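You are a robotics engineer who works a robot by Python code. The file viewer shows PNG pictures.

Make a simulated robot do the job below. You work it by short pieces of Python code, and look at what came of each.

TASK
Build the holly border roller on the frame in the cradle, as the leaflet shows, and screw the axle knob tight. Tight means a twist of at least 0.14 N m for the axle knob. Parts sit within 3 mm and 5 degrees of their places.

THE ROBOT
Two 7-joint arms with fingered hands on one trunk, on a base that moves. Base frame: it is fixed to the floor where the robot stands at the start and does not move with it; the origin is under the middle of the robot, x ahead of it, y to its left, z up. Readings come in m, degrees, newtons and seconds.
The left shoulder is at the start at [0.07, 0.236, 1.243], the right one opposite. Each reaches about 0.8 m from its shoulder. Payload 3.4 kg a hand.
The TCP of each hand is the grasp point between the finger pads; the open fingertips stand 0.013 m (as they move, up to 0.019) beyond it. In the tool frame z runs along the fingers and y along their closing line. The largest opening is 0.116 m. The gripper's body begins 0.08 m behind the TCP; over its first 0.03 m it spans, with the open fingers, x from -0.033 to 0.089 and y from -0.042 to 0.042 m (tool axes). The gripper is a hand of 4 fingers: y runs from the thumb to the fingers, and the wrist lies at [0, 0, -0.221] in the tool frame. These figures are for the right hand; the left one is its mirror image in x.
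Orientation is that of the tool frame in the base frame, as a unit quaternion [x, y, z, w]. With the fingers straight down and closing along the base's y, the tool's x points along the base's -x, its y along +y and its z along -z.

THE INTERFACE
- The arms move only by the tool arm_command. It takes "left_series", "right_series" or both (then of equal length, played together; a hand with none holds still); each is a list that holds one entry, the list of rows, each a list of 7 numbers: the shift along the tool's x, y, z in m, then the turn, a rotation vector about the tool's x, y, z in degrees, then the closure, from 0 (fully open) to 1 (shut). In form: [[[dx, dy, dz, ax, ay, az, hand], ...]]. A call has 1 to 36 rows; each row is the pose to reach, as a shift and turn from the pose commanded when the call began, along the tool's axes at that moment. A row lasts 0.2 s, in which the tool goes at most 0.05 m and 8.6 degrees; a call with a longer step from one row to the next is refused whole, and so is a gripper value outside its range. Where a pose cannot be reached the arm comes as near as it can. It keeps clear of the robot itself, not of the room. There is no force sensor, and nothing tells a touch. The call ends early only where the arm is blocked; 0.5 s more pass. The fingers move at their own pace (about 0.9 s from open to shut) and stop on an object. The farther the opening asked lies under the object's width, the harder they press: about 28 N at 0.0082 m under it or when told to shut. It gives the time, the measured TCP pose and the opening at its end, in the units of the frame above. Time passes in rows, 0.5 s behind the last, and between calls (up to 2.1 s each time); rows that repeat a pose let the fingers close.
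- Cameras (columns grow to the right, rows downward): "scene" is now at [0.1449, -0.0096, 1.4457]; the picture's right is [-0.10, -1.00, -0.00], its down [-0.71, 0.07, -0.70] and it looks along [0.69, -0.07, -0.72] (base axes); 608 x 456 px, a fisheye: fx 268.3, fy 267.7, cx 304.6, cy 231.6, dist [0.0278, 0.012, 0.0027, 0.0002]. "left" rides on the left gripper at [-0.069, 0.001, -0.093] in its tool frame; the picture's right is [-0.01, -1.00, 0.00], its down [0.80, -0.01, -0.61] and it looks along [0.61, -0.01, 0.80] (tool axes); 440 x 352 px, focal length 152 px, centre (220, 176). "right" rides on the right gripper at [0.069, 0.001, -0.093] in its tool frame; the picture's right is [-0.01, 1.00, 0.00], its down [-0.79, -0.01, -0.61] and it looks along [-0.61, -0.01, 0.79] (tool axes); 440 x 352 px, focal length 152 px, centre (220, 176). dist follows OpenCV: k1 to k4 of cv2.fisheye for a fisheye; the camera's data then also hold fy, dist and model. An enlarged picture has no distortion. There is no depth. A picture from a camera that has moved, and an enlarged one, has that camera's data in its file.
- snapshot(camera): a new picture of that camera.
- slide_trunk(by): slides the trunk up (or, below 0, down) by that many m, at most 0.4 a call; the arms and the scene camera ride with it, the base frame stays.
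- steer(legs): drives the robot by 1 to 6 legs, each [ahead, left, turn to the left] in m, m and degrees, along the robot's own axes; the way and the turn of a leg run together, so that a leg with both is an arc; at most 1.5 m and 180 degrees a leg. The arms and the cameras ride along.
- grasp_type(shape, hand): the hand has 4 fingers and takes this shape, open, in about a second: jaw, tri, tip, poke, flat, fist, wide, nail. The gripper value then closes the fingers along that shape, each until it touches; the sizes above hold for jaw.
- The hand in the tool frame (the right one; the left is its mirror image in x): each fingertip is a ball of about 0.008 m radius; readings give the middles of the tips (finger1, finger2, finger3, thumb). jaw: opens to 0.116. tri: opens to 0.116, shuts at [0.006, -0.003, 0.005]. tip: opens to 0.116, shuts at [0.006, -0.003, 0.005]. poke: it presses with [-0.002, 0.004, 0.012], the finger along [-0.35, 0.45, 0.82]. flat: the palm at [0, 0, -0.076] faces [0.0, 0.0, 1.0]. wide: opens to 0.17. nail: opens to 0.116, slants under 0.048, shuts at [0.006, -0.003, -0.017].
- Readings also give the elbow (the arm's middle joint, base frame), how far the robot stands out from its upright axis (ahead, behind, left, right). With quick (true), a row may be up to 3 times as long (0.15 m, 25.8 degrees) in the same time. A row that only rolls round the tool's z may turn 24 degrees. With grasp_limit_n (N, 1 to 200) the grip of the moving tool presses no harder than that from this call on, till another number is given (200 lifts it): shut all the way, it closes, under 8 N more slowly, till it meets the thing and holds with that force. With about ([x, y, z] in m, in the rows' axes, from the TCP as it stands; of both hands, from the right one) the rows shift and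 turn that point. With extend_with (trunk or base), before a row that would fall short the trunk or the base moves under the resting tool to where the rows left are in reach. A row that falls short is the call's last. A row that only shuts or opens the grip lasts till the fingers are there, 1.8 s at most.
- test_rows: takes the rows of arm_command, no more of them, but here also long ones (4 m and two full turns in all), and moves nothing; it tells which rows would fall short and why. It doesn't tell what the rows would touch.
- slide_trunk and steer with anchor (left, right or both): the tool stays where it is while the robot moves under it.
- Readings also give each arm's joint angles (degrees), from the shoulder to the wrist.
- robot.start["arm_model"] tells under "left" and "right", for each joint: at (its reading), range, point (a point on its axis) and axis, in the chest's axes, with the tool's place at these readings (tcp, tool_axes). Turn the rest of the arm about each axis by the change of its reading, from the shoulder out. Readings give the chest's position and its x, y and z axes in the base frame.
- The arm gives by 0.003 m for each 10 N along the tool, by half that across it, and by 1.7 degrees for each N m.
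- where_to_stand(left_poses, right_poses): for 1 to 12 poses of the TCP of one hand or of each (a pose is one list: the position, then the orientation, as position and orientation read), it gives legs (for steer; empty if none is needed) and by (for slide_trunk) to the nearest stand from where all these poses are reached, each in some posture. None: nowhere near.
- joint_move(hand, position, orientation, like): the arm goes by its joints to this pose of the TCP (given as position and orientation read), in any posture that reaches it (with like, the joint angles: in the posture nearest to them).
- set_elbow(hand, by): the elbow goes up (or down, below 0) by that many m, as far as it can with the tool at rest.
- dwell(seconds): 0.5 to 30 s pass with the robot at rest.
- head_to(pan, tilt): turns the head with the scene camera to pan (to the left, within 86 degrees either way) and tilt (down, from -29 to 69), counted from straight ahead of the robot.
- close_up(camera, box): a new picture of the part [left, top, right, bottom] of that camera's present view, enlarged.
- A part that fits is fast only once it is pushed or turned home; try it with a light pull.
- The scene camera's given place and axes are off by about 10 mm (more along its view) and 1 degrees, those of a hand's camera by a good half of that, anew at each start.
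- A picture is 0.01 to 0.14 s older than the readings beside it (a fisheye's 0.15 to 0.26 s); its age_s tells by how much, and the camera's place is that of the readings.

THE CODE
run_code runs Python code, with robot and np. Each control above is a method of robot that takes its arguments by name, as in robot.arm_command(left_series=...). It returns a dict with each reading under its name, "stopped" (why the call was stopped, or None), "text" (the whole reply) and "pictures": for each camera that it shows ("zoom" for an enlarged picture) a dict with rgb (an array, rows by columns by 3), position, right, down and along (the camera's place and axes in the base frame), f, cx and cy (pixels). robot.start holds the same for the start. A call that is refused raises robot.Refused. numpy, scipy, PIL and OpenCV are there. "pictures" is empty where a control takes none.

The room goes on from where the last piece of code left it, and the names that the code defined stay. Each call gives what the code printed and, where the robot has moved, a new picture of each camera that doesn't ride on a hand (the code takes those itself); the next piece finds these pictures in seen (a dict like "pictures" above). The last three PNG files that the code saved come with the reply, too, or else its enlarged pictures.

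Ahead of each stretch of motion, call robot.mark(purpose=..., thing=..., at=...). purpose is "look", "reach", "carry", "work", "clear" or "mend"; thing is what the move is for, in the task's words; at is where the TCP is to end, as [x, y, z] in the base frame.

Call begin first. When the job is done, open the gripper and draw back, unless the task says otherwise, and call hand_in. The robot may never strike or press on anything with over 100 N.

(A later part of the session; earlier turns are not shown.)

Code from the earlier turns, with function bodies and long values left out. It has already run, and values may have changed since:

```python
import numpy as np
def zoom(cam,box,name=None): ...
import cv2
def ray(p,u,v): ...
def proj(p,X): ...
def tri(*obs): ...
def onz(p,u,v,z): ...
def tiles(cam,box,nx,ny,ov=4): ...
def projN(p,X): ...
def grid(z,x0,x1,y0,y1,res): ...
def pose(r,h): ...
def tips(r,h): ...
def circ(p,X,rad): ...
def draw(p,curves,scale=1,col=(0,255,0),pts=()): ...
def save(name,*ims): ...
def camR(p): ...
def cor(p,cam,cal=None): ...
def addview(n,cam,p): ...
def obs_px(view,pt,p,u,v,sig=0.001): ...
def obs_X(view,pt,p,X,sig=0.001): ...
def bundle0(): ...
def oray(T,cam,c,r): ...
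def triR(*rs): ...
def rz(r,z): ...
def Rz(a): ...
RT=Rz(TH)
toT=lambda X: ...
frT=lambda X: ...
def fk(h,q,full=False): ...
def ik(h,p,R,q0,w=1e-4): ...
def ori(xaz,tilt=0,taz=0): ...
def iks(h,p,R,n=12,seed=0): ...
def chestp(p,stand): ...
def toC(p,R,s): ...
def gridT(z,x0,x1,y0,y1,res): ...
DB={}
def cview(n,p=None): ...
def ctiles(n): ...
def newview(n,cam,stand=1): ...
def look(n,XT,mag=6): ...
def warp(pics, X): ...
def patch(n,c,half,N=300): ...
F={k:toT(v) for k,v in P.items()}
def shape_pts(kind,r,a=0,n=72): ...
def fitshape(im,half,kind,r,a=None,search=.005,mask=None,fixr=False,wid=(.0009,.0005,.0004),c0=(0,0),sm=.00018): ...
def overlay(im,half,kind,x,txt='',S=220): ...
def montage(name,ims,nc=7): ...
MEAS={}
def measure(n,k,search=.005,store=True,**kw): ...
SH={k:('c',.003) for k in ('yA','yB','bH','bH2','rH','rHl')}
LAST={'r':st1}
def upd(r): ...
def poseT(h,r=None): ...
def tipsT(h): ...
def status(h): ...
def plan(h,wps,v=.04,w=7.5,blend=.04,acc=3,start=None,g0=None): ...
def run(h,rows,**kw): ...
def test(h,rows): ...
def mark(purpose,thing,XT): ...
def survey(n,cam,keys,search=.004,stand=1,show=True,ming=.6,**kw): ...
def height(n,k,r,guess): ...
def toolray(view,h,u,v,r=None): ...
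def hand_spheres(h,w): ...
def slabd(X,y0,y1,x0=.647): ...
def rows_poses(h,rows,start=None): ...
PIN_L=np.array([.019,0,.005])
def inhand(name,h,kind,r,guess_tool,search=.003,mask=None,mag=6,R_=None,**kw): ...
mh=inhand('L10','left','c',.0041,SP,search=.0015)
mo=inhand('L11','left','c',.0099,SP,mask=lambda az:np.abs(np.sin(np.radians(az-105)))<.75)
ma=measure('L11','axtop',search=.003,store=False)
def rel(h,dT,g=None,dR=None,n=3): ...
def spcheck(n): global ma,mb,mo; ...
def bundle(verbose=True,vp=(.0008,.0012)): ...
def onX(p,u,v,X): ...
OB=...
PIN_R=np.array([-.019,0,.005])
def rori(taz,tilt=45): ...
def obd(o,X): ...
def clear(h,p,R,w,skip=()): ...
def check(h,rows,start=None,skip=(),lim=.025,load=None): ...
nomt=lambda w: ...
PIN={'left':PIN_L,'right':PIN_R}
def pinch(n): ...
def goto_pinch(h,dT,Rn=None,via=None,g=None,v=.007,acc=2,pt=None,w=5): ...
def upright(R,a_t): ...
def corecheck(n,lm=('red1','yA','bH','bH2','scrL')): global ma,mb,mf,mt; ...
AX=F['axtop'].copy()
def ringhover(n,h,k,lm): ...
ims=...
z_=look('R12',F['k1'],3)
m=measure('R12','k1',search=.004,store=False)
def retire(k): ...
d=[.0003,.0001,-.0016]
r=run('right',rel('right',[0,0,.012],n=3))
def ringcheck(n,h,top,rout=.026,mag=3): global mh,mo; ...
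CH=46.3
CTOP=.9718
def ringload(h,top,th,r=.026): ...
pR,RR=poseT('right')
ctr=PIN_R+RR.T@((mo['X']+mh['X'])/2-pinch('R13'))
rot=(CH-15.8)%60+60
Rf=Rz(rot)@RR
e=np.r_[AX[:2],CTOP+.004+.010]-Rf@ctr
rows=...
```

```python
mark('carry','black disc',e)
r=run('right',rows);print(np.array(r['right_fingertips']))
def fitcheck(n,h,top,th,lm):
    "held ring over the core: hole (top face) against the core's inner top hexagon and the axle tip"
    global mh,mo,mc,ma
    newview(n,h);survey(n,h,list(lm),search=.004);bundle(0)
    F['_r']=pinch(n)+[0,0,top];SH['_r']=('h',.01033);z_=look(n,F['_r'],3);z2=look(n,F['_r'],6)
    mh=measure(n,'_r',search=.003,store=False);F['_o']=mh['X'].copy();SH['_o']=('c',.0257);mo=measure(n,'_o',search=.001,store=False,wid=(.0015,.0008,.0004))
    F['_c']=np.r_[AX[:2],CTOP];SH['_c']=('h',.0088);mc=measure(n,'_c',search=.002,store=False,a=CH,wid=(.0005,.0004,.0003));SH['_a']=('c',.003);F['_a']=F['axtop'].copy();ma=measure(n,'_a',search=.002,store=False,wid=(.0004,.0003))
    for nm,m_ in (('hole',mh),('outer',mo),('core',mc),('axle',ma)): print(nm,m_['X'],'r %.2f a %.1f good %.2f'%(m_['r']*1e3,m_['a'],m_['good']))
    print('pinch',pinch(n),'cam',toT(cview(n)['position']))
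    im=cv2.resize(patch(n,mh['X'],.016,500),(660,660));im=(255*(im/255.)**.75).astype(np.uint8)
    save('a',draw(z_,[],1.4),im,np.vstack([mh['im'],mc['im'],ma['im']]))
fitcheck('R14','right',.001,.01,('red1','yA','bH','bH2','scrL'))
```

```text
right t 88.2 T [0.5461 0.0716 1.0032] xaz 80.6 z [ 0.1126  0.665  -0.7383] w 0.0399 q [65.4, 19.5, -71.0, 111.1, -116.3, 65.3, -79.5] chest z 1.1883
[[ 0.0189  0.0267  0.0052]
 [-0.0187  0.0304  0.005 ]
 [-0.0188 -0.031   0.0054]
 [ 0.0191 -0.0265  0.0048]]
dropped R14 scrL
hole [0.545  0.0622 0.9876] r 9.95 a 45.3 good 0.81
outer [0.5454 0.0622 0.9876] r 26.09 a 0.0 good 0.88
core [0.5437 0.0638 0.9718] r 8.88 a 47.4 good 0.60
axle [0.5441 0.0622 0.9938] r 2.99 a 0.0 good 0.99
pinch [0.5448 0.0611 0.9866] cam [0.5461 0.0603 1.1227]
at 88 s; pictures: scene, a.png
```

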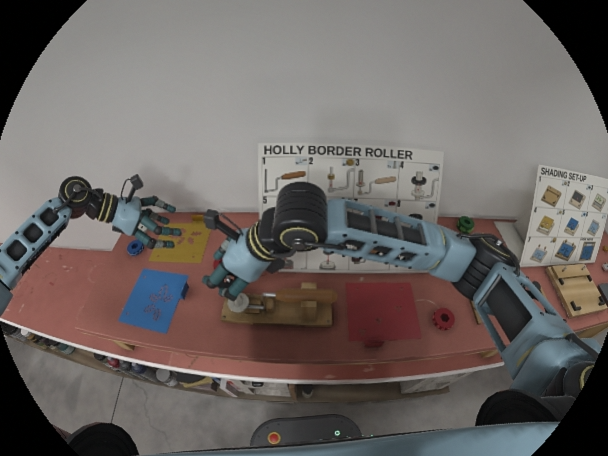

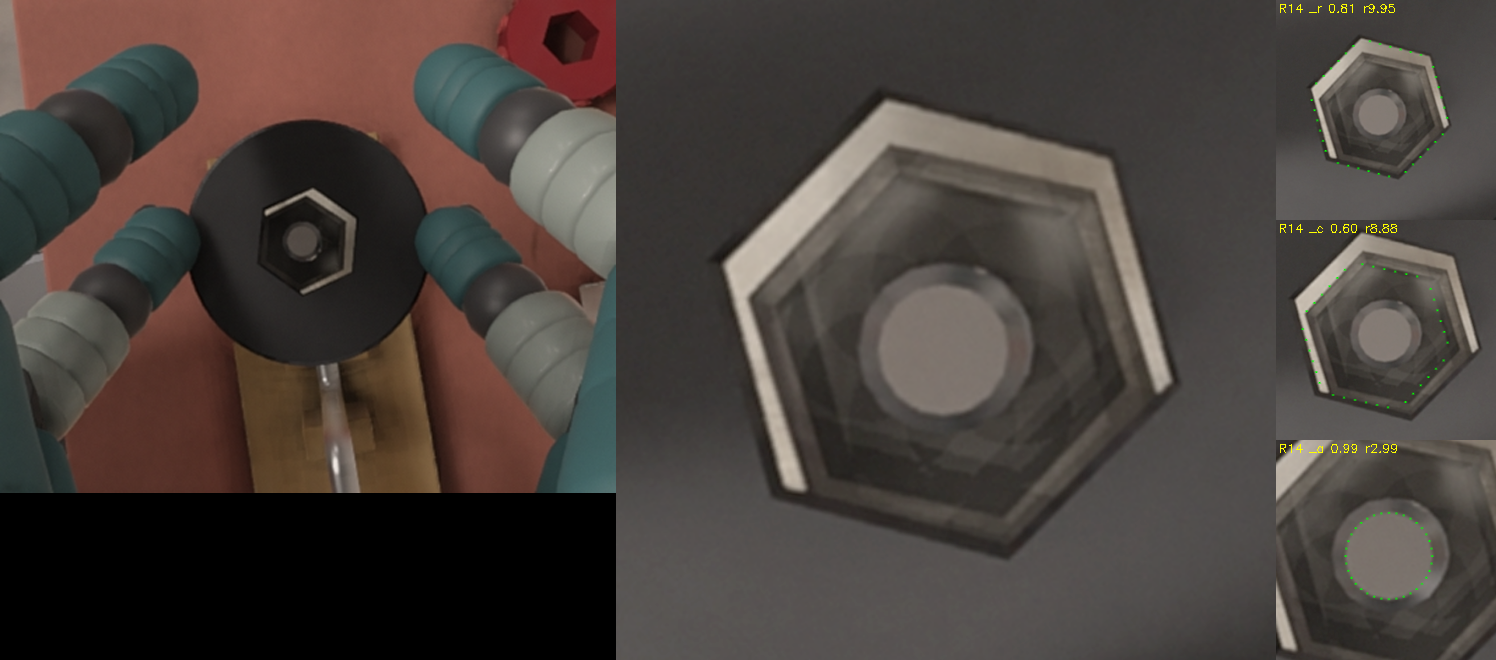

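```python
F['_c']=np.r_[ma['X'][:2],CTOP-.0012];SH['_c']=('h',.01);mc=measure('R14','_c',search=0,store=False,a=46,wid=(.0006,.0004,.0003));print(mc['X'],mc['r'],mc['a'],mc['good'])
da=float(np.clip(mc['a']-mh['a'],-2,2));d=ma['X']-(mh['X']+mo['X'])/2;d[2]=-.014;print(d,da)
pR,RR=poseT('right')
rows,e=goto_pinch('right',d,Rz(da)@RR,via=[0,0,.012],v=.0035,pt=ctr)
mark('carry','black disc',e);r=run('right',rows);print(np.array(r['right_fingertips']),r['chest position'])
fitcheck('R15','right',.001,.01,('red1','yA','bH','bH2'))
```

```text
[0.5441 0.0621 0.9706] 0.009889934487946945 47.022511401392556 0.9895833333333334
[-0.001  0.    -0.014] 1.71705917690268
right t 89.7 T [0.5466 0.0717 0.9887] xaz 82.0 z [ 0.0932  0.6666 -0.7396] w 0.0399 q [64.2, 19.9, -71.9, 110.3, -116.0, 63.7, -82.2] chest z 1.1883
[[ 0.0189  0.0267  0.0052]
 [-0.0187  0.0304  0.005 ]
 [-0.0188 -0.031   0.0054]
 [ 0.0191 -0.0265  0.0048]] [0.1775, -0.0442, 1.1883]
hole [0.5441 0.0619 0.9744] r 10.04 a 46.7 good 0.77
outer [0.5443 0.0617 0.9744] r 26.07 a 0.0 good 0.94
core [0.5442 0.0621 0.9718] r 8.65 a 47.3 good 0.85
axle [0.5441 0.0623 0.9939] r 2.97 a 0.0 good 1.00
pinch [0.5438 0.0607 0.9734] cam [0.5455 0.0602 1.1095]
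at 90 s; pictures: scene, a.png
```

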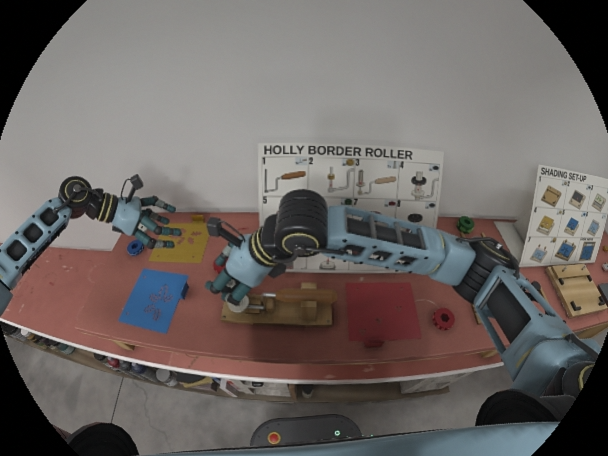

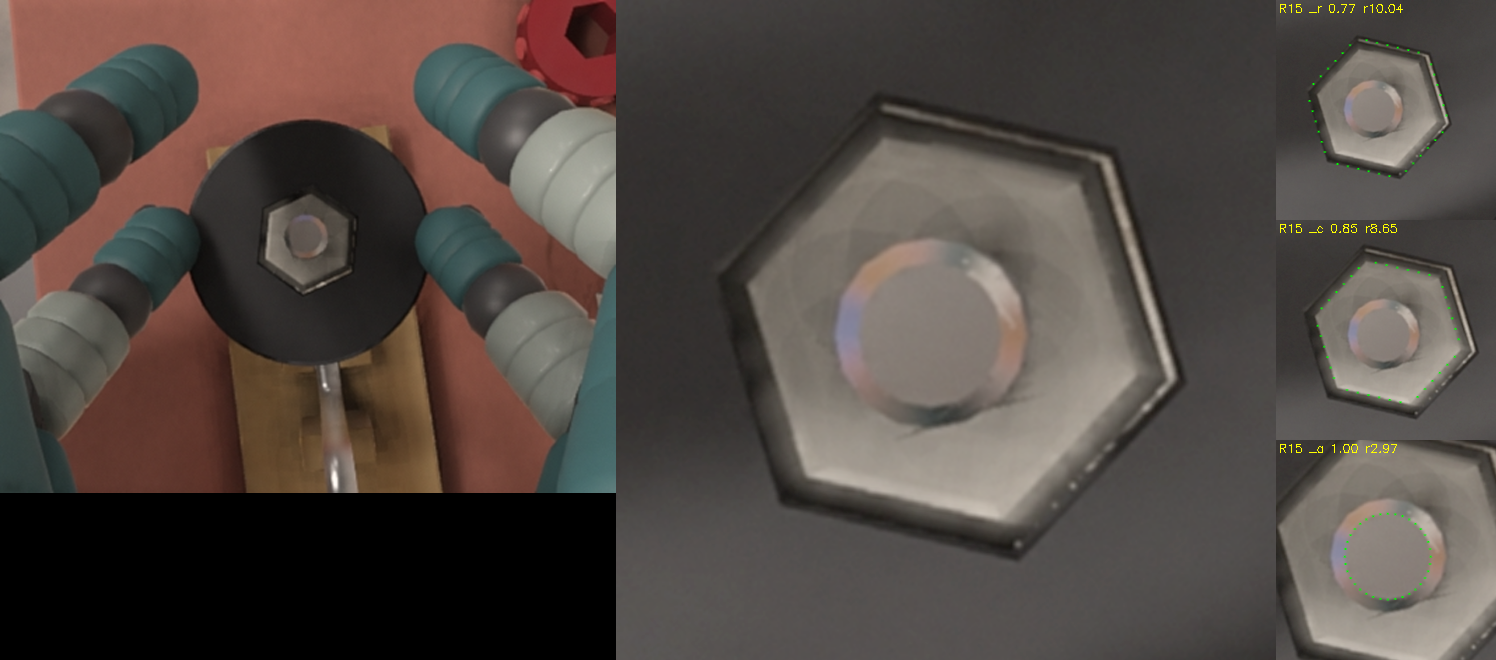

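```python
CH=47.0
pR,RR=poseT('right');e=pR+[0,.0004,-.0675];mark('carry','black disc',e)
rows=plan('right',[(e,RR,None)],v=.009,acc=3);check('right',rows)
r=run('right',rows);print(np.array(r['right_fingertips']),r['chest position'])
newview('R16','right');z_=look('R16',pinch('R16'),3);newview('L19','left');zl=look('L19',[.5445,.062,.91],4);save('a',draw(z_,[],1.5),draw(zl,[],1.5));print(pinch('R16'))
STAND=[*toT(LAST['r']['chest position']),5.8];qL=np.array(LAST['r']['left_joint angles'])
for g_,i_ in ((100,114),(110,124),(130,84),(140,94),(150,104)):
    R=ori(g_,45,g_);p=np.r_[F['red1'][:2],.87]-R@PIN_L;q,e1=ik('left',*toC(p,R,STAND),qL);c=clear('left',p,R,.068,skip=('red1',));k=min(c,key=c.get)
    R=ori(i_,45,i_);q2,e2=ik('left',*toC(np.r_[AX[:2],1.02]-R@PIN_L,R,STAND),qL);q3,e3=ik('left',*toC(np.r_[AX[:2],.915]-R@PIN_L,R,STAND),q2)
    print(g_,i_,k,round(float(c[k]),3),q.round(0),q2.round(0),q3.round(0),round(e1+e2+e3,4))
```

```text
clearance {'crank': 0.0234, 'rod': 0.0209, 'handle': 0.0111, 'axle': 0.0146, 'corep': 0.0067}
right t 92.1 T [0.5461 0.0717 0.9222] xaz 82.1 z [ 0.0917  0.6682 -0.7383] w 0.0399 q [58.1, 21.0, -76.9, 107.0, -121.6, 56.4, -85.3] chest z 1.1902
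[[ 0.0189  0.0267  0.0052]
 [-0.0187  0.0304  0.005 ]
 [-0.0188 -0.031   0.0054]
 [ 0.0191 -0.0265  0.0048]] [0.1781, -0.0449, 1.1902]
[0.5453 0.0612 0.9065]
100 114 table 0.022 [  69.   52.  -85.   79.  -56.   58. -167.] [  83.   75.  -83.  131.  -75.   49. -112.] [  72.   73.  -92.  127.  -86.   36. -118.] 0.0
110 124 table 0.022 [  69.   56.  -87.   87.  -59.   47. -155.] [ 82.  77. -81. 136. -88.  47. -94.] [  70.   74.  -91.  132. -104.   34.  -95.] 0.0
130 84 table 0.022 [  71.   62.  -93.  101.  -82.   30. -118.] [  83.   64.  -81.  112.  -54.   68. -151.] [  72.   62.  -87.  109.  -59.   59. -161.] 0.0
140 94 table 0.022 [  62.   63.  -84.  107. -106.   31.  -92.] [  83.   69.  -82.  118.  -58.   61. -140.] [  72.   67.  -89.  115.  -64.   50. -150.] 0.0
150 104 table 0.022 [  51.   62.  -72.  111. -127.   38.  -70.] [  84.   73.  -83.  125.  -65.   54. -128.] [  72.   70.  -90.  121.  -72.   42. -136.] 0.0
at 92 s; pictures: scene, a.png
```

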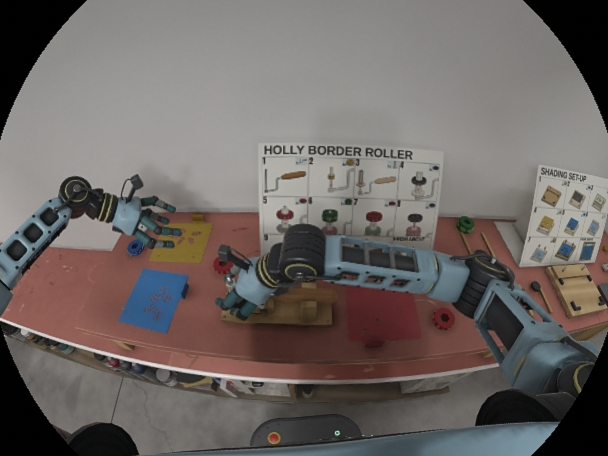

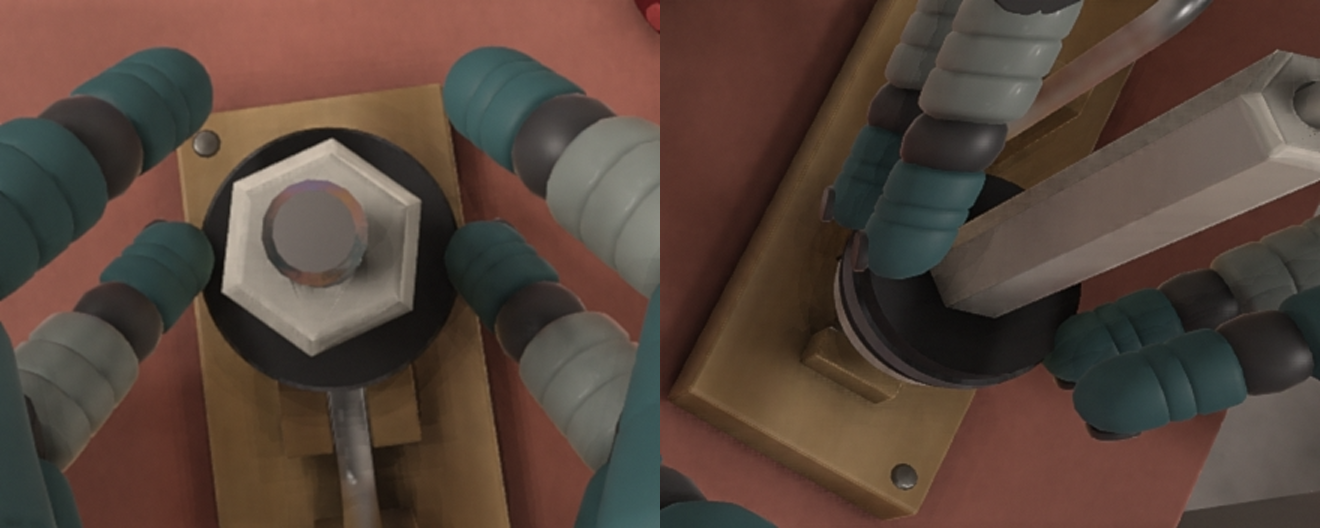

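```python
pR,RR=poseT('right');u=Rz(262)@[1,0,0]
OB['stack']=('cyl',np.r_[AX[:2],.906],.026)
Rg=rori(178,42.3);hov=np.r_[F['green'][:2],F['green'][2]+.016]-Rg@PIN_R
rows=[[0,0,0,0,0,0,.44]]+plan('right',[(pR+u*.012+[0,0,.035],RR,.42),([.55,-.01,1.02],rori(256,42.3),.41),([.62,-.27,1.03],rori(215,42.3),.41),([.675,-.50,1.0],rori(183,42.3),.41),(hov+[-.02,.004,.03],Rg,.41),(hov,Rg,.41)],v=[.018,.035,.045,.045,.035,.014],g0=.44)
check('right',rows);test('right',rows)
```

```text
clearance {'wall': 0.0125, 'crank': 0.0237, 'rod': 0.0218, 'handle': 0.0118, 'axle': 0.0202, 'green': 0.0147, 'corep': 0.0205, 'stack': 0.0061}
27 rows: every row is in reach
right fingertips at the last pose, as now bent (base frame): [[0.988, -0.29, 0.926], [0.963, -0.302, 0.901], [0.944, -0.242, 0.901], [0.972, -0.238, 0.927]]
at 92 s; pictures: scene
```

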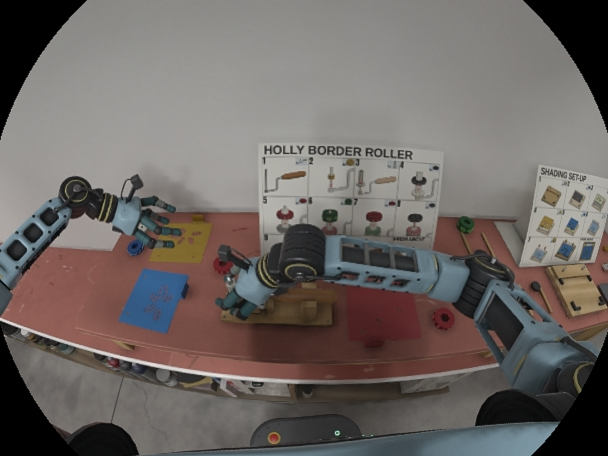

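```python
mark('reach','green holly ring',hov)
r=run('right',rows)
newview('L20','left');zl=look('L20',[.5445,.062,.92],3);newview('S12','scene');zs=look('S12',[.5445,.062,.93],6)
F['d1']=np.r_[AX[:2],.906];F['chex2']=F['chex'].copy();SH['chex2']=('h',.01)
survey('L20','left',['red1','yA','yB','bH','scrL']);survey('S12','scene',['red1','yA','bH','bH2','scrL','scrR','rH','rHl']);bundle(0)
for n in ('L20','S12'):
    m_=measure(n,'chex2',search=.002,store=False);print(n,'core hex',m_['a'],m_['good'])
save('b',zs['rgb'],draw(zl,[],1.7))
Rg=ori(140,45,140);hov=np.r_[F['red1'][:2],F['red1'][2]+.018]-Rg@PIN_L
rows=plan('left',[(hov+[0,.012,.03],Rg,.41),(hov,Rg,.41)],v=[.03,.014]);check('left',rows)
mark('reach','red berry ring',hov);r=run('left',rows)
m=ringhover('L21','left','red1',('scrL','yA'))
```

```text
right t 101.1 T [ 0.8217 -0.5717  0.9165] xaz -2.1 z [ 0.6766 -0.0224 -0.736 ] w 0.0682 q [52.5, 70.3, -59.4, 72.5, -107.5, 39.3, -78.5] chest z 1.19
L20 core hex 47.4733244818239 0.75
S12 core hex 47.12777817645139 0.8125
clearance {'red1': 0.017}
left t 103.4 T [0.6711 0.1185 0.908 ] xaz 139.8 z [ 0.5423 -0.4577 -0.7046] w 0.0664 q [74.4, 64.6, -94.0, 109.0, -103.2, 30.0, -89.2] chest z 1.19
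dropped L21 scrL
red1 seen [0.6616 0.1273 0.8741] model [0.6622 0.1266 0.8741] r 0.01039 hex 32.7 0.9375
outer [0.6616 0.1273 0.8741] 0.025622130900439282 0.7395833333333334
ring-pinch [-0.0028  0.0028 -0.0197]
at 103 s; pictures: scene, b.png, a.png
```

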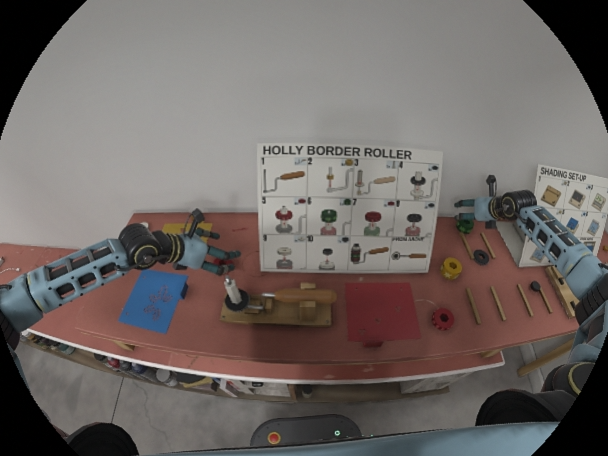

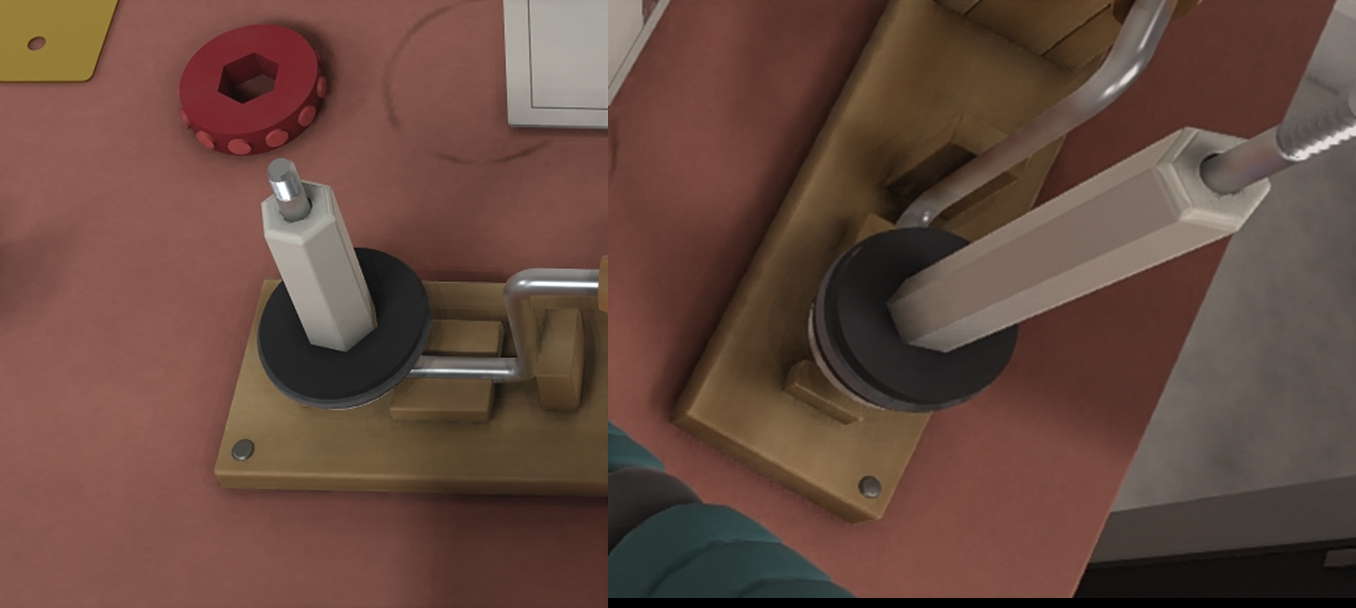

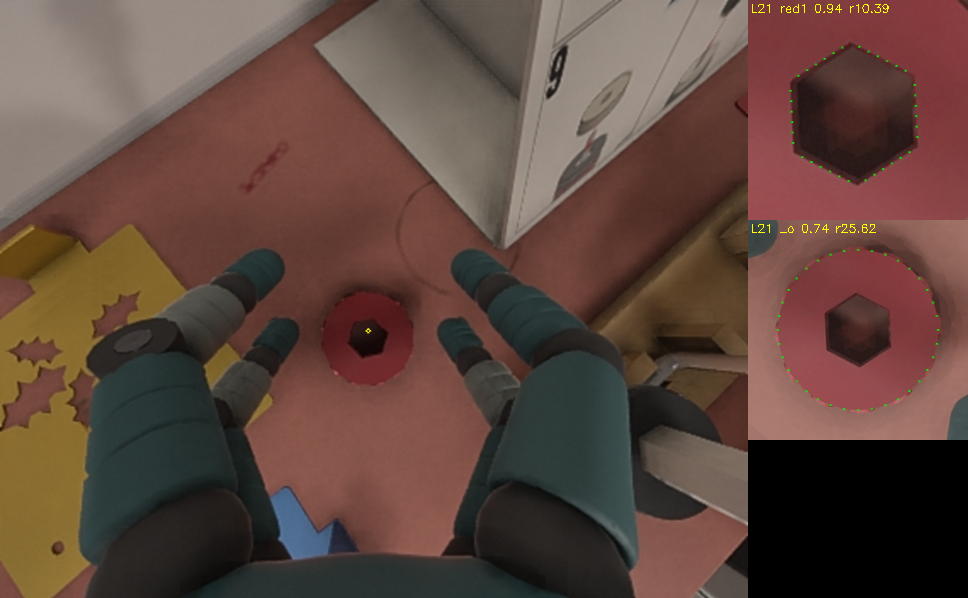

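```python
d=m['X']-pinch('L21');d[2]-=.0042
rows,e=goto_pinch('left',d,via=[0,0,.012]);rows=rows+[rows[-1][:6]+[.47],rows[-1][:6]+[.68]]
mark('reach','red berry ring',e);r=run('left',rows,grasp_limit_n=15);print(np.array(r['left_fingertips']),r['chest position'])
retire('red1');ringcheck('L22','left',.004,.025)
```

```text
left t 106.6 T [0.667  0.1221 0.8867] xaz 139.8 z [ 0.5433 -0.4562 -0.7048] w 0.0408 q [71.8, 64.1, -94.8, 107.3, -104.5, 27.2, -90.0] chest z 1.1899
[[-0.0187  0.0258  0.0044]
 [ 0.0194  0.0318  0.0048]
 [ 0.0193 -0.0315  0.0052]
 [-0.0189 -0.0265  0.0035]] [0.1769, -0.0465, 1.1899]
hex [0.6619 0.127  0.8736] r 0.01031 a 32.9 0.97 outer [0.6619 0.127  0.8736] 0.02536 0.76 pinch [0.6609 0.1278 0.8696] cam [0.6599 0.1272 0.9978]
at 107 s; pictures: scene, a.png
```

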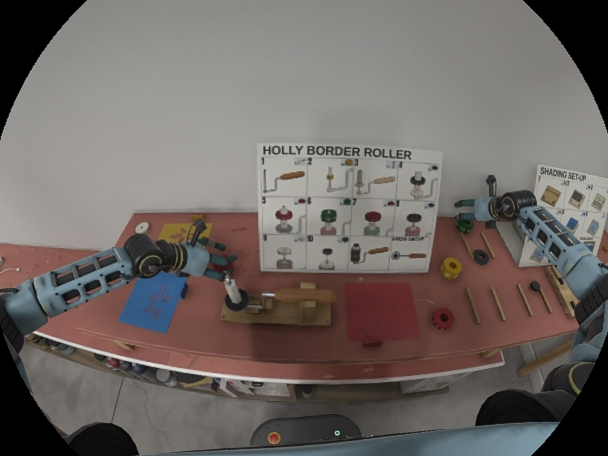

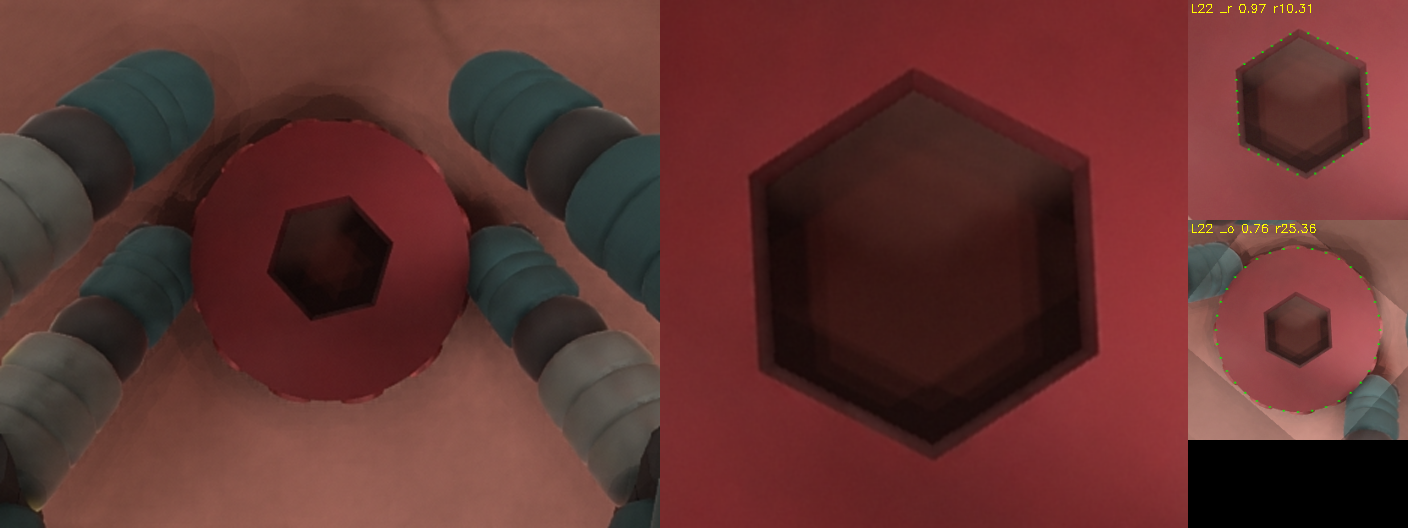

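```python
CH=47.2
pL,RL=poseT('left');ctr=PIN_L+RL.T@(mh['X']-pinch('L22'))
rot=(CH-mh['a'])%60-60;Rf=Rz(rot)@RL;print(rot)
e=np.r_[AX[:2],CTOP+.004+.014]-Rf@ctr
rows=plan('left',[(pL+[0,0,.04],RL,None),([.635,.105,1.03],Rz(rot*.55)@RL,None),(e+[.012,.005,.052],Rf,None),(e+[0,0,.04],Rf,None),(e+[0,0,.02],Rf,None),(e,Rf,None)],v=[.018,.035,.03,.015,.012,.008])
check('left',rows,load=ringload('left',.004,.014))
mark('carry','red berry ring',e);r=run('left',rows);print(np.array(r['left_fingertips']))
def fitcheck(n,h,top,th,lm):
    global mh,mo,mc,ma
    newview(n,h);survey(n,h,list(lm),search=.004);bundle(0)
    F['_r']=pinch(n)+[0,0,top];SH['_r']=('h',.01033);z_=look(n,F['_r'],3);z2=look(n,F['_r'],6)
    mh=measure(n,'_r',search=.003,store=False);F['_o']=mh['X'].copy();SH['_o']=('c',.0255);mo=measure(n,'_o',search=.001,store=False,wid=(.0015,.0008,.0004))
    SH['_a']=('c',.003);F['_a']=F['axtop'].copy();ma=measure(n,'_a',search=.002,store=False,wid=(.0004,.0003))
    F['_c']=np.r_[ma['X'][:2],CTOP-.0012];SH['_c']=('h',.0099);mc=measure(n,'_c',search=0,store=False,a=CH,wid=(.0005,.0004,.0003))
    for nm,m_ in (('hole',mh),('outer',mo),('core',mc),('axle',ma)): print(nm,m_['X'],'r %.2f a %.1f good %.2f'%(m_['r']*1e3,m_['a'],m_['good']))
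    print('pinch',pinch(n),'cam',toT(cview(n)['position']))
    im=cv2.resize(patch(n,mh['X'],.016,500),(660,660));im=(255*(im/255.)**.75).astype(np.uint8)
    save('a',draw(z_,[],1.4),im,np.vstack([mh['im'],mc['im'],ma['im']]))
fitcheck('L23','left',.004,.014,('rH','rHl','scrL'))
```

```text
-45.71694921885265
clearance {'table': 0.024, 'axle': 0.0144, 'corep': 0.0174, 'L_axle': 0.0062, 'L_corep': 0.0103}
left t 110.8 T [0.546  0.0525 1.0017] xaz 94.6 z [ 0.0488 -0.7102 -0.7023] w 0.0404 q [79.6, 69.3, -84.4, 118.4, -60.2, 56.9, -143.7] chest z 1.1904
[[-0.0187  0.0271  0.0044]
 [ 0.019   0.0311  0.0053]
 [ 0.0191 -0.0305  0.0049]
 [-0.0196 -0.0278  0.0035]]
dropped L23 scrL
hole [0.5459 0.0592 0.9902] r 10.31 a 47.9 good 1.00
outer [0.5459 0.0592 0.9902] r 25.33 a 0.0 good 0.59
core [0.5448 0.0626 0.9706] r 9.92 a 48.4 good 0.62
axle [0.5449 0.0624 0.9939] r 3.00 a 0.0 good 1.00
pinch [0.5457 0.061  0.9862] cam [0.5453 0.0618 1.1144]
at 111 s; pictures: scene, a.png
```

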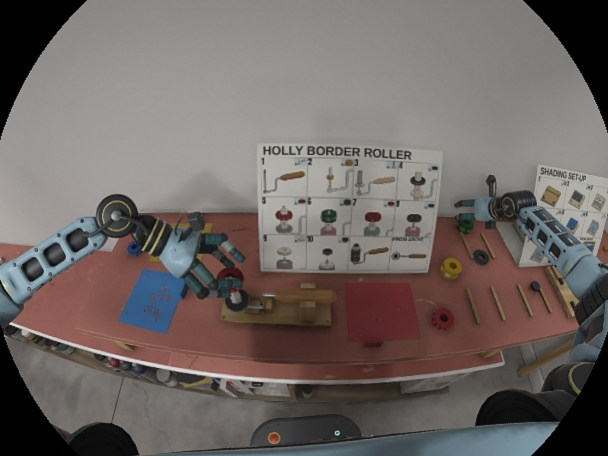

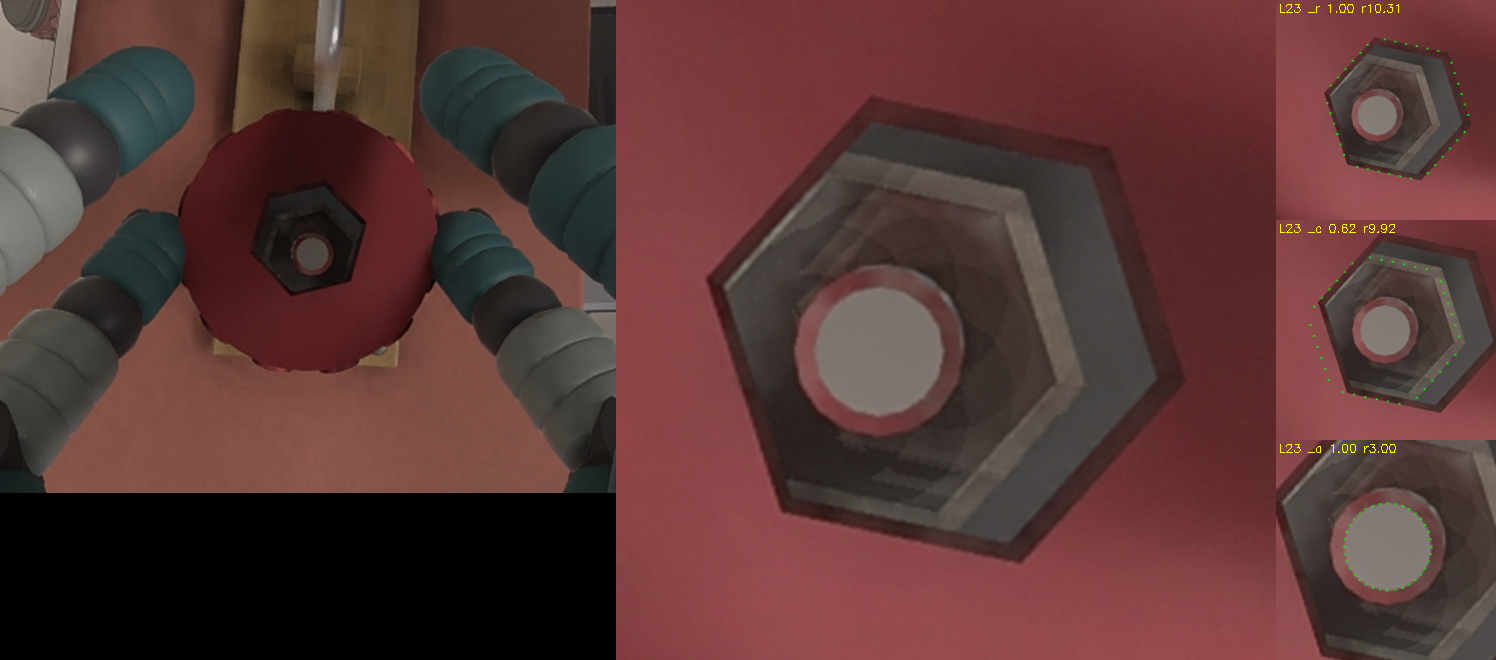

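```python
d=ma['X']-mh['X'];d[2]=-.002;print(d)
mark('carry','red berry ring',poseT('left')[0]+d);r=run('left',rel('left',d,n=3))
fitcheck('L24','left',.004,.014,('rH','rHl'))
```

```text
[-0.001   0.0032 -0.002 ]
left t 111.8 T [0.5457 0.0551 0.9993] xaz 94.5 z [ 0.0517 -0.7086 -0.7037] w 0.0404 q [79.2, 69.8, -84.4, 118.4, -60.0, 56.9, -144.5] chest z 1.1904
hole [0.5456 0.0626 0.9878] r 10.31 a 47.8 good 1.00
outer [0.5456 0.0626 0.9878] r 25.33 a 0.0 good 0.59
core [0.5452 0.0629 0.9706] r 10.16 a 47.7 good 0.65
axle [0.5454 0.0628 0.9939] r 2.98 a 0.0 good 1.00
pinch [0.5454 0.0645 0.9838] cam [0.5448 0.0654 1.112 ]
at 112 s; pictures: scene, a.png
```

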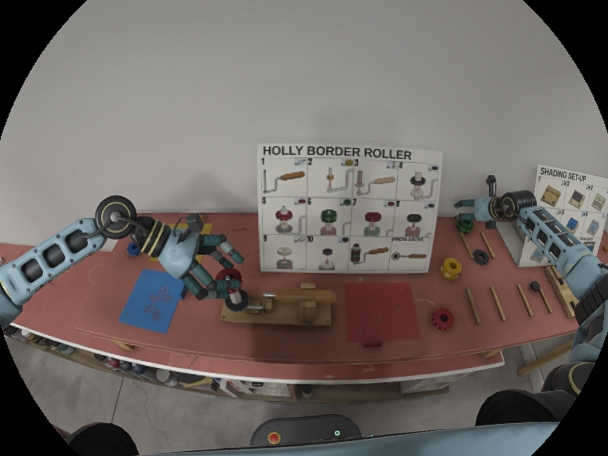

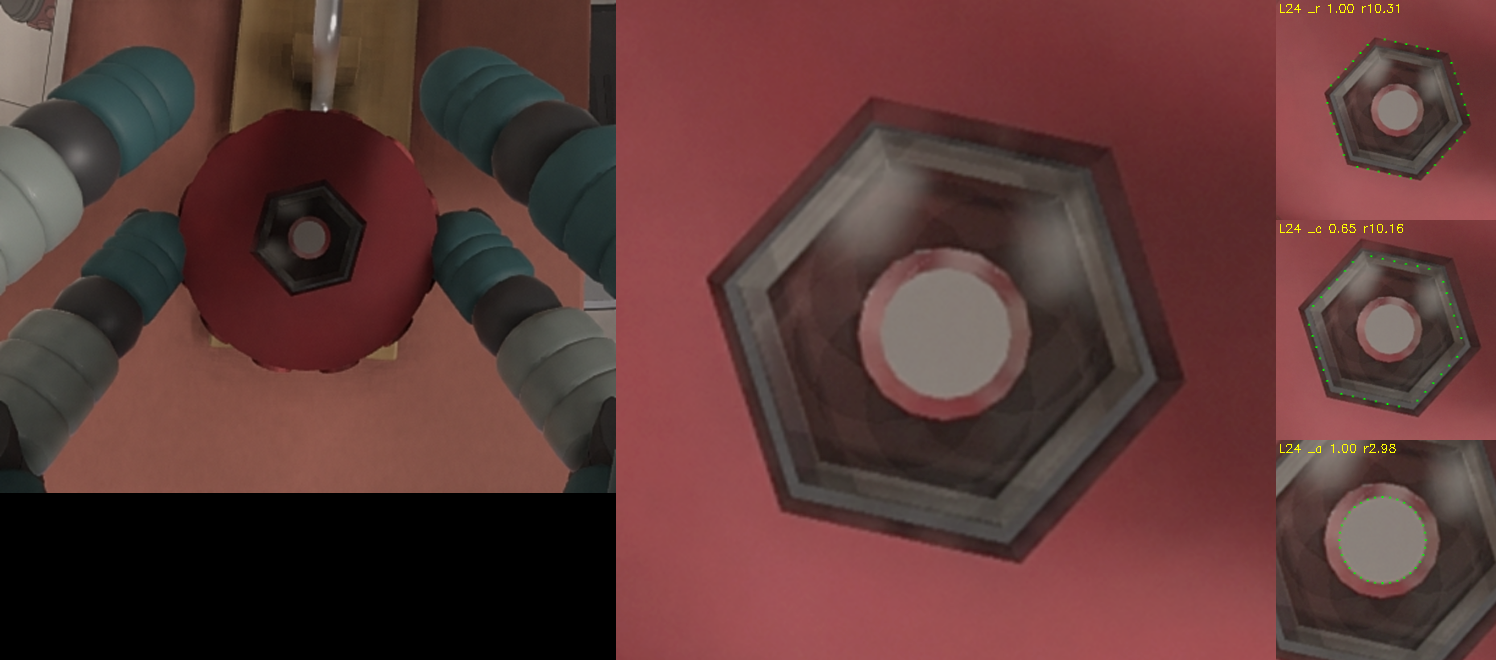

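```python
d=np.array([-.0002,.0003,-.012]);mark('carry','red berry ring',poseT('left')[0]+d)
r=run('left',rel('left',d,n=5));print(np.array(r['left_fingertips']),r['chest position'])
fitcheck('L25','left',.004,.014,('rH','rHl'))
```

```text
left t 113.1 T [0.545  0.0569 0.9872] xaz 94.5 z [ 0.0517 -0.7086 -0.7037] w 0.0404 q [77.7, 69.6, -85.0, 118.0, -60.8, 55.7, -145.6] chest z 1.1904
[[-0.0187  0.0271  0.0044]
 [ 0.019   0.0311  0.0053]
 [ 0.0191 -0.0305  0.0049]
 [-0.0196 -0.0278  0.0035]] [0.1783, -0.0458, 1.1904]
hole [0.5456 0.0627 0.9757] r 10.30 a 47.9 good 0.88
outer [0.5456 0.0627 0.9757] r 25.32 a 0.0 good 0.62
core [0.5451 0.0625 0.9706] r 10.26 a 47.8 good 0.55
axle [0.5451 0.0625 0.9939] r 2.98 a 0.0 good 0.88
pinch [0.5454 0.0646 0.9717] cam [0.5449 0.0654 1.0999]
at 113 s; pictures: scene, a.png
```

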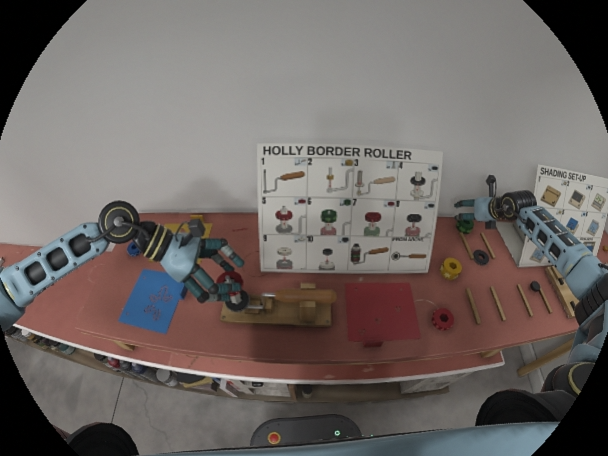

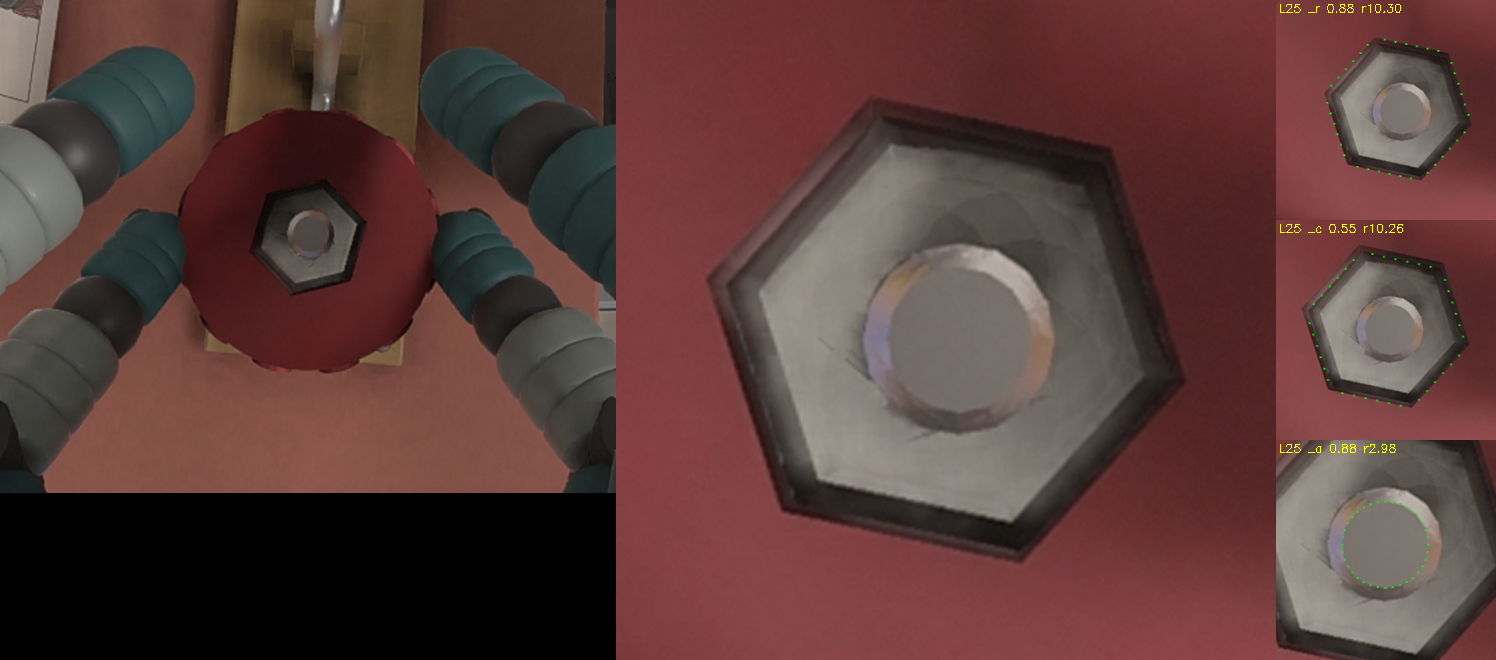

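```python
CH=47.8
pL,RL=poseT('left');e=pL+[-.0004,-.0001,-.0553];mark('carry','red berry ring',e)
r=run('left',plan('left',[(e,RL,None)],v=.009,acc=3));print(np.array(r['left_fingertips']),r['chest position'])
newview('L26','left');z_=look('L26',pinch('L26'),3);print(pinch('L26'));newview('S13','scene');zs=look('S13',[.5445,.062,.93],6);save('a',draw(z_,[],1.5),zs['rgb'])
OB['stack']=('cyl',np.r_[AX[:2],.920],.026)
pL,RL=poseT('left');u=Rz(94.5)@[1,0,0]
Rg=ori(185,45,185);hov=np.r_[F['cap'][:2],F['cap'][2]+.022]-Rg@PIN_L
rows=[[0,0,0,0,0,0,.44]]+plan('left',[(pL+u*.025+[0,0,.015],RL,.43),(pL+u*.085+[.005,0,.04],Rz(3)@RL,.43),([.70,.33,.975],ori(150,45,150),.44),(hov+[-.012,-.008,.025],Rg,.44),(hov,Rg,.44)],v=[.016,.03,.04,.03,.014],g0=.44)
check('left',rows);test('left',rows)
```

```text
left t 115.5 T [0.5452 0.0549 0.9334] xaz 94.4 z [ 0.0511 -0.7083 -0.704 ] w 0.0404 q [71.2, 67.8, -87.4, 115.0, -63.5, 50.6, -150.9] chest z 1.1905
[[-0.0187  0.0271  0.0044]
 [ 0.019   0.0311  0.0053]
 [ 0.0191 -0.0305  0.0049]
 [-0.0196 -0.0278  0.0035]] [0.1769, -0.0468, 1.1905]
[0.5452 0.065  0.9172]
clearance {'cap': 0.02, 'corep': 0.0208, 'stack': 0.0065}
22 rows: every row is in reach
left fingertips at the last pose, as now bent (base frame): [[0.614, 0.702, 0.918], [0.589, 0.695, 0.891], [0.614, 0.639, 0.89], [0.637, 0.653, 0.918]]
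at 116 s; pictures: scene, a.png
```

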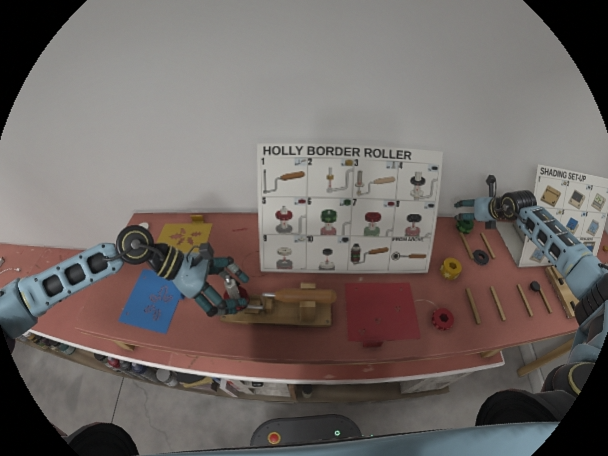

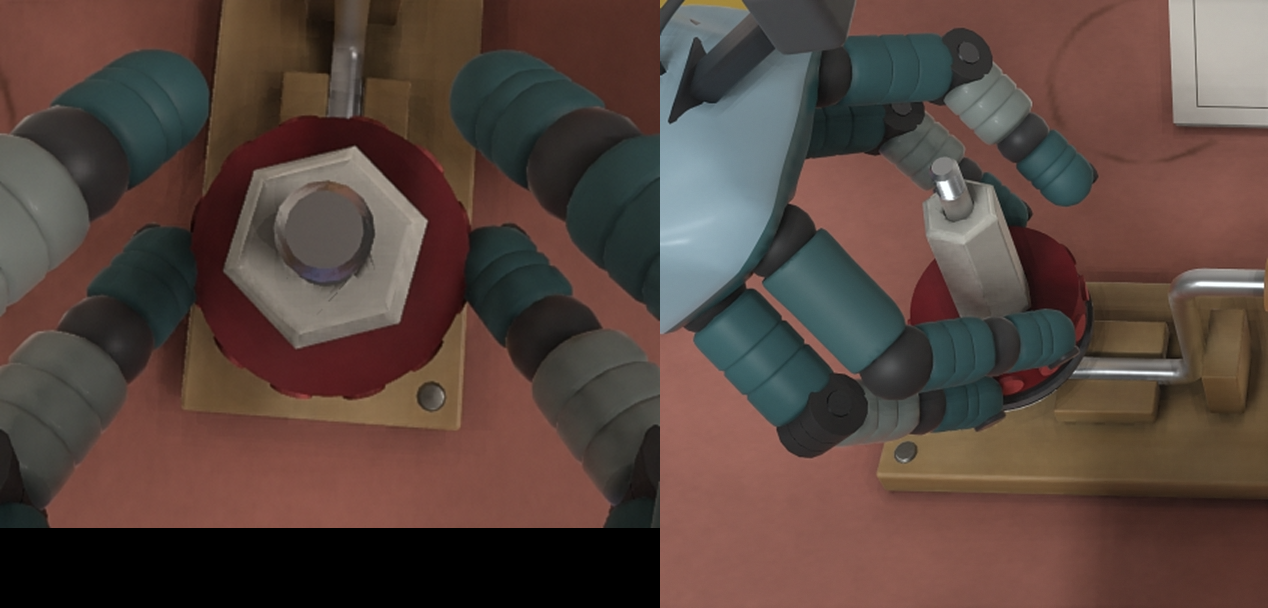

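```python
mark('reach','white end cap',hov);r=run('left',rows)
def stacklook(n,zt):
    newview(n,'scene');zs=look(n,[.5445,.062,.94],6);survey(n,'scene',['yA','bH','bH2','scrL','scrR','rH','rHl']);bundle(0)
    m_=measure(n,'chex2',search=.002,store=False);print('core hex',m_['a'],m_['good'])
    c=cview(n,zs);t=np.linspace(0,2*np.pi,60)
    cur=[proj(c,np.stack([AX[0]+r_*np.cos(t),AX[1]+r_*np.sin(t),0*t+z_],1)@RT.T) for z_,r_ in zt]
    o=draw(c,cur,2);o2=draw(c,[],2);save('b',o2[250:950,350:950],o[250:950,350:950])
stacklook('S14',[(.920,.025)])
m=ringhover('R17','right','green',('k2',))
```

```text
left t 123.3 T [0.7964 0.4337 0.9078] xaz -175.2 z [ 0.7105  0.0611 -0.7011] w 0.0642 q [75.9, 55.0, -92.2, 55.5, -88.5, 28.6, -90.6] chest z 1.1914
core hex 47.08920629898501 0.84375
dropped R17 k2
green seen [ 0.811  -0.5709  0.8877] model [ 0.8109 -0.5706  0.8877] r 0.01028 hex 15.3 1.0
outer [ 0.811  -0.571   0.8877] 0.025396899287604368 0.7916666666666666
ring-pinch [-0.0006  0.0003 -0.0129]
at 123 s; pictures: scene, b.png, a.png
```

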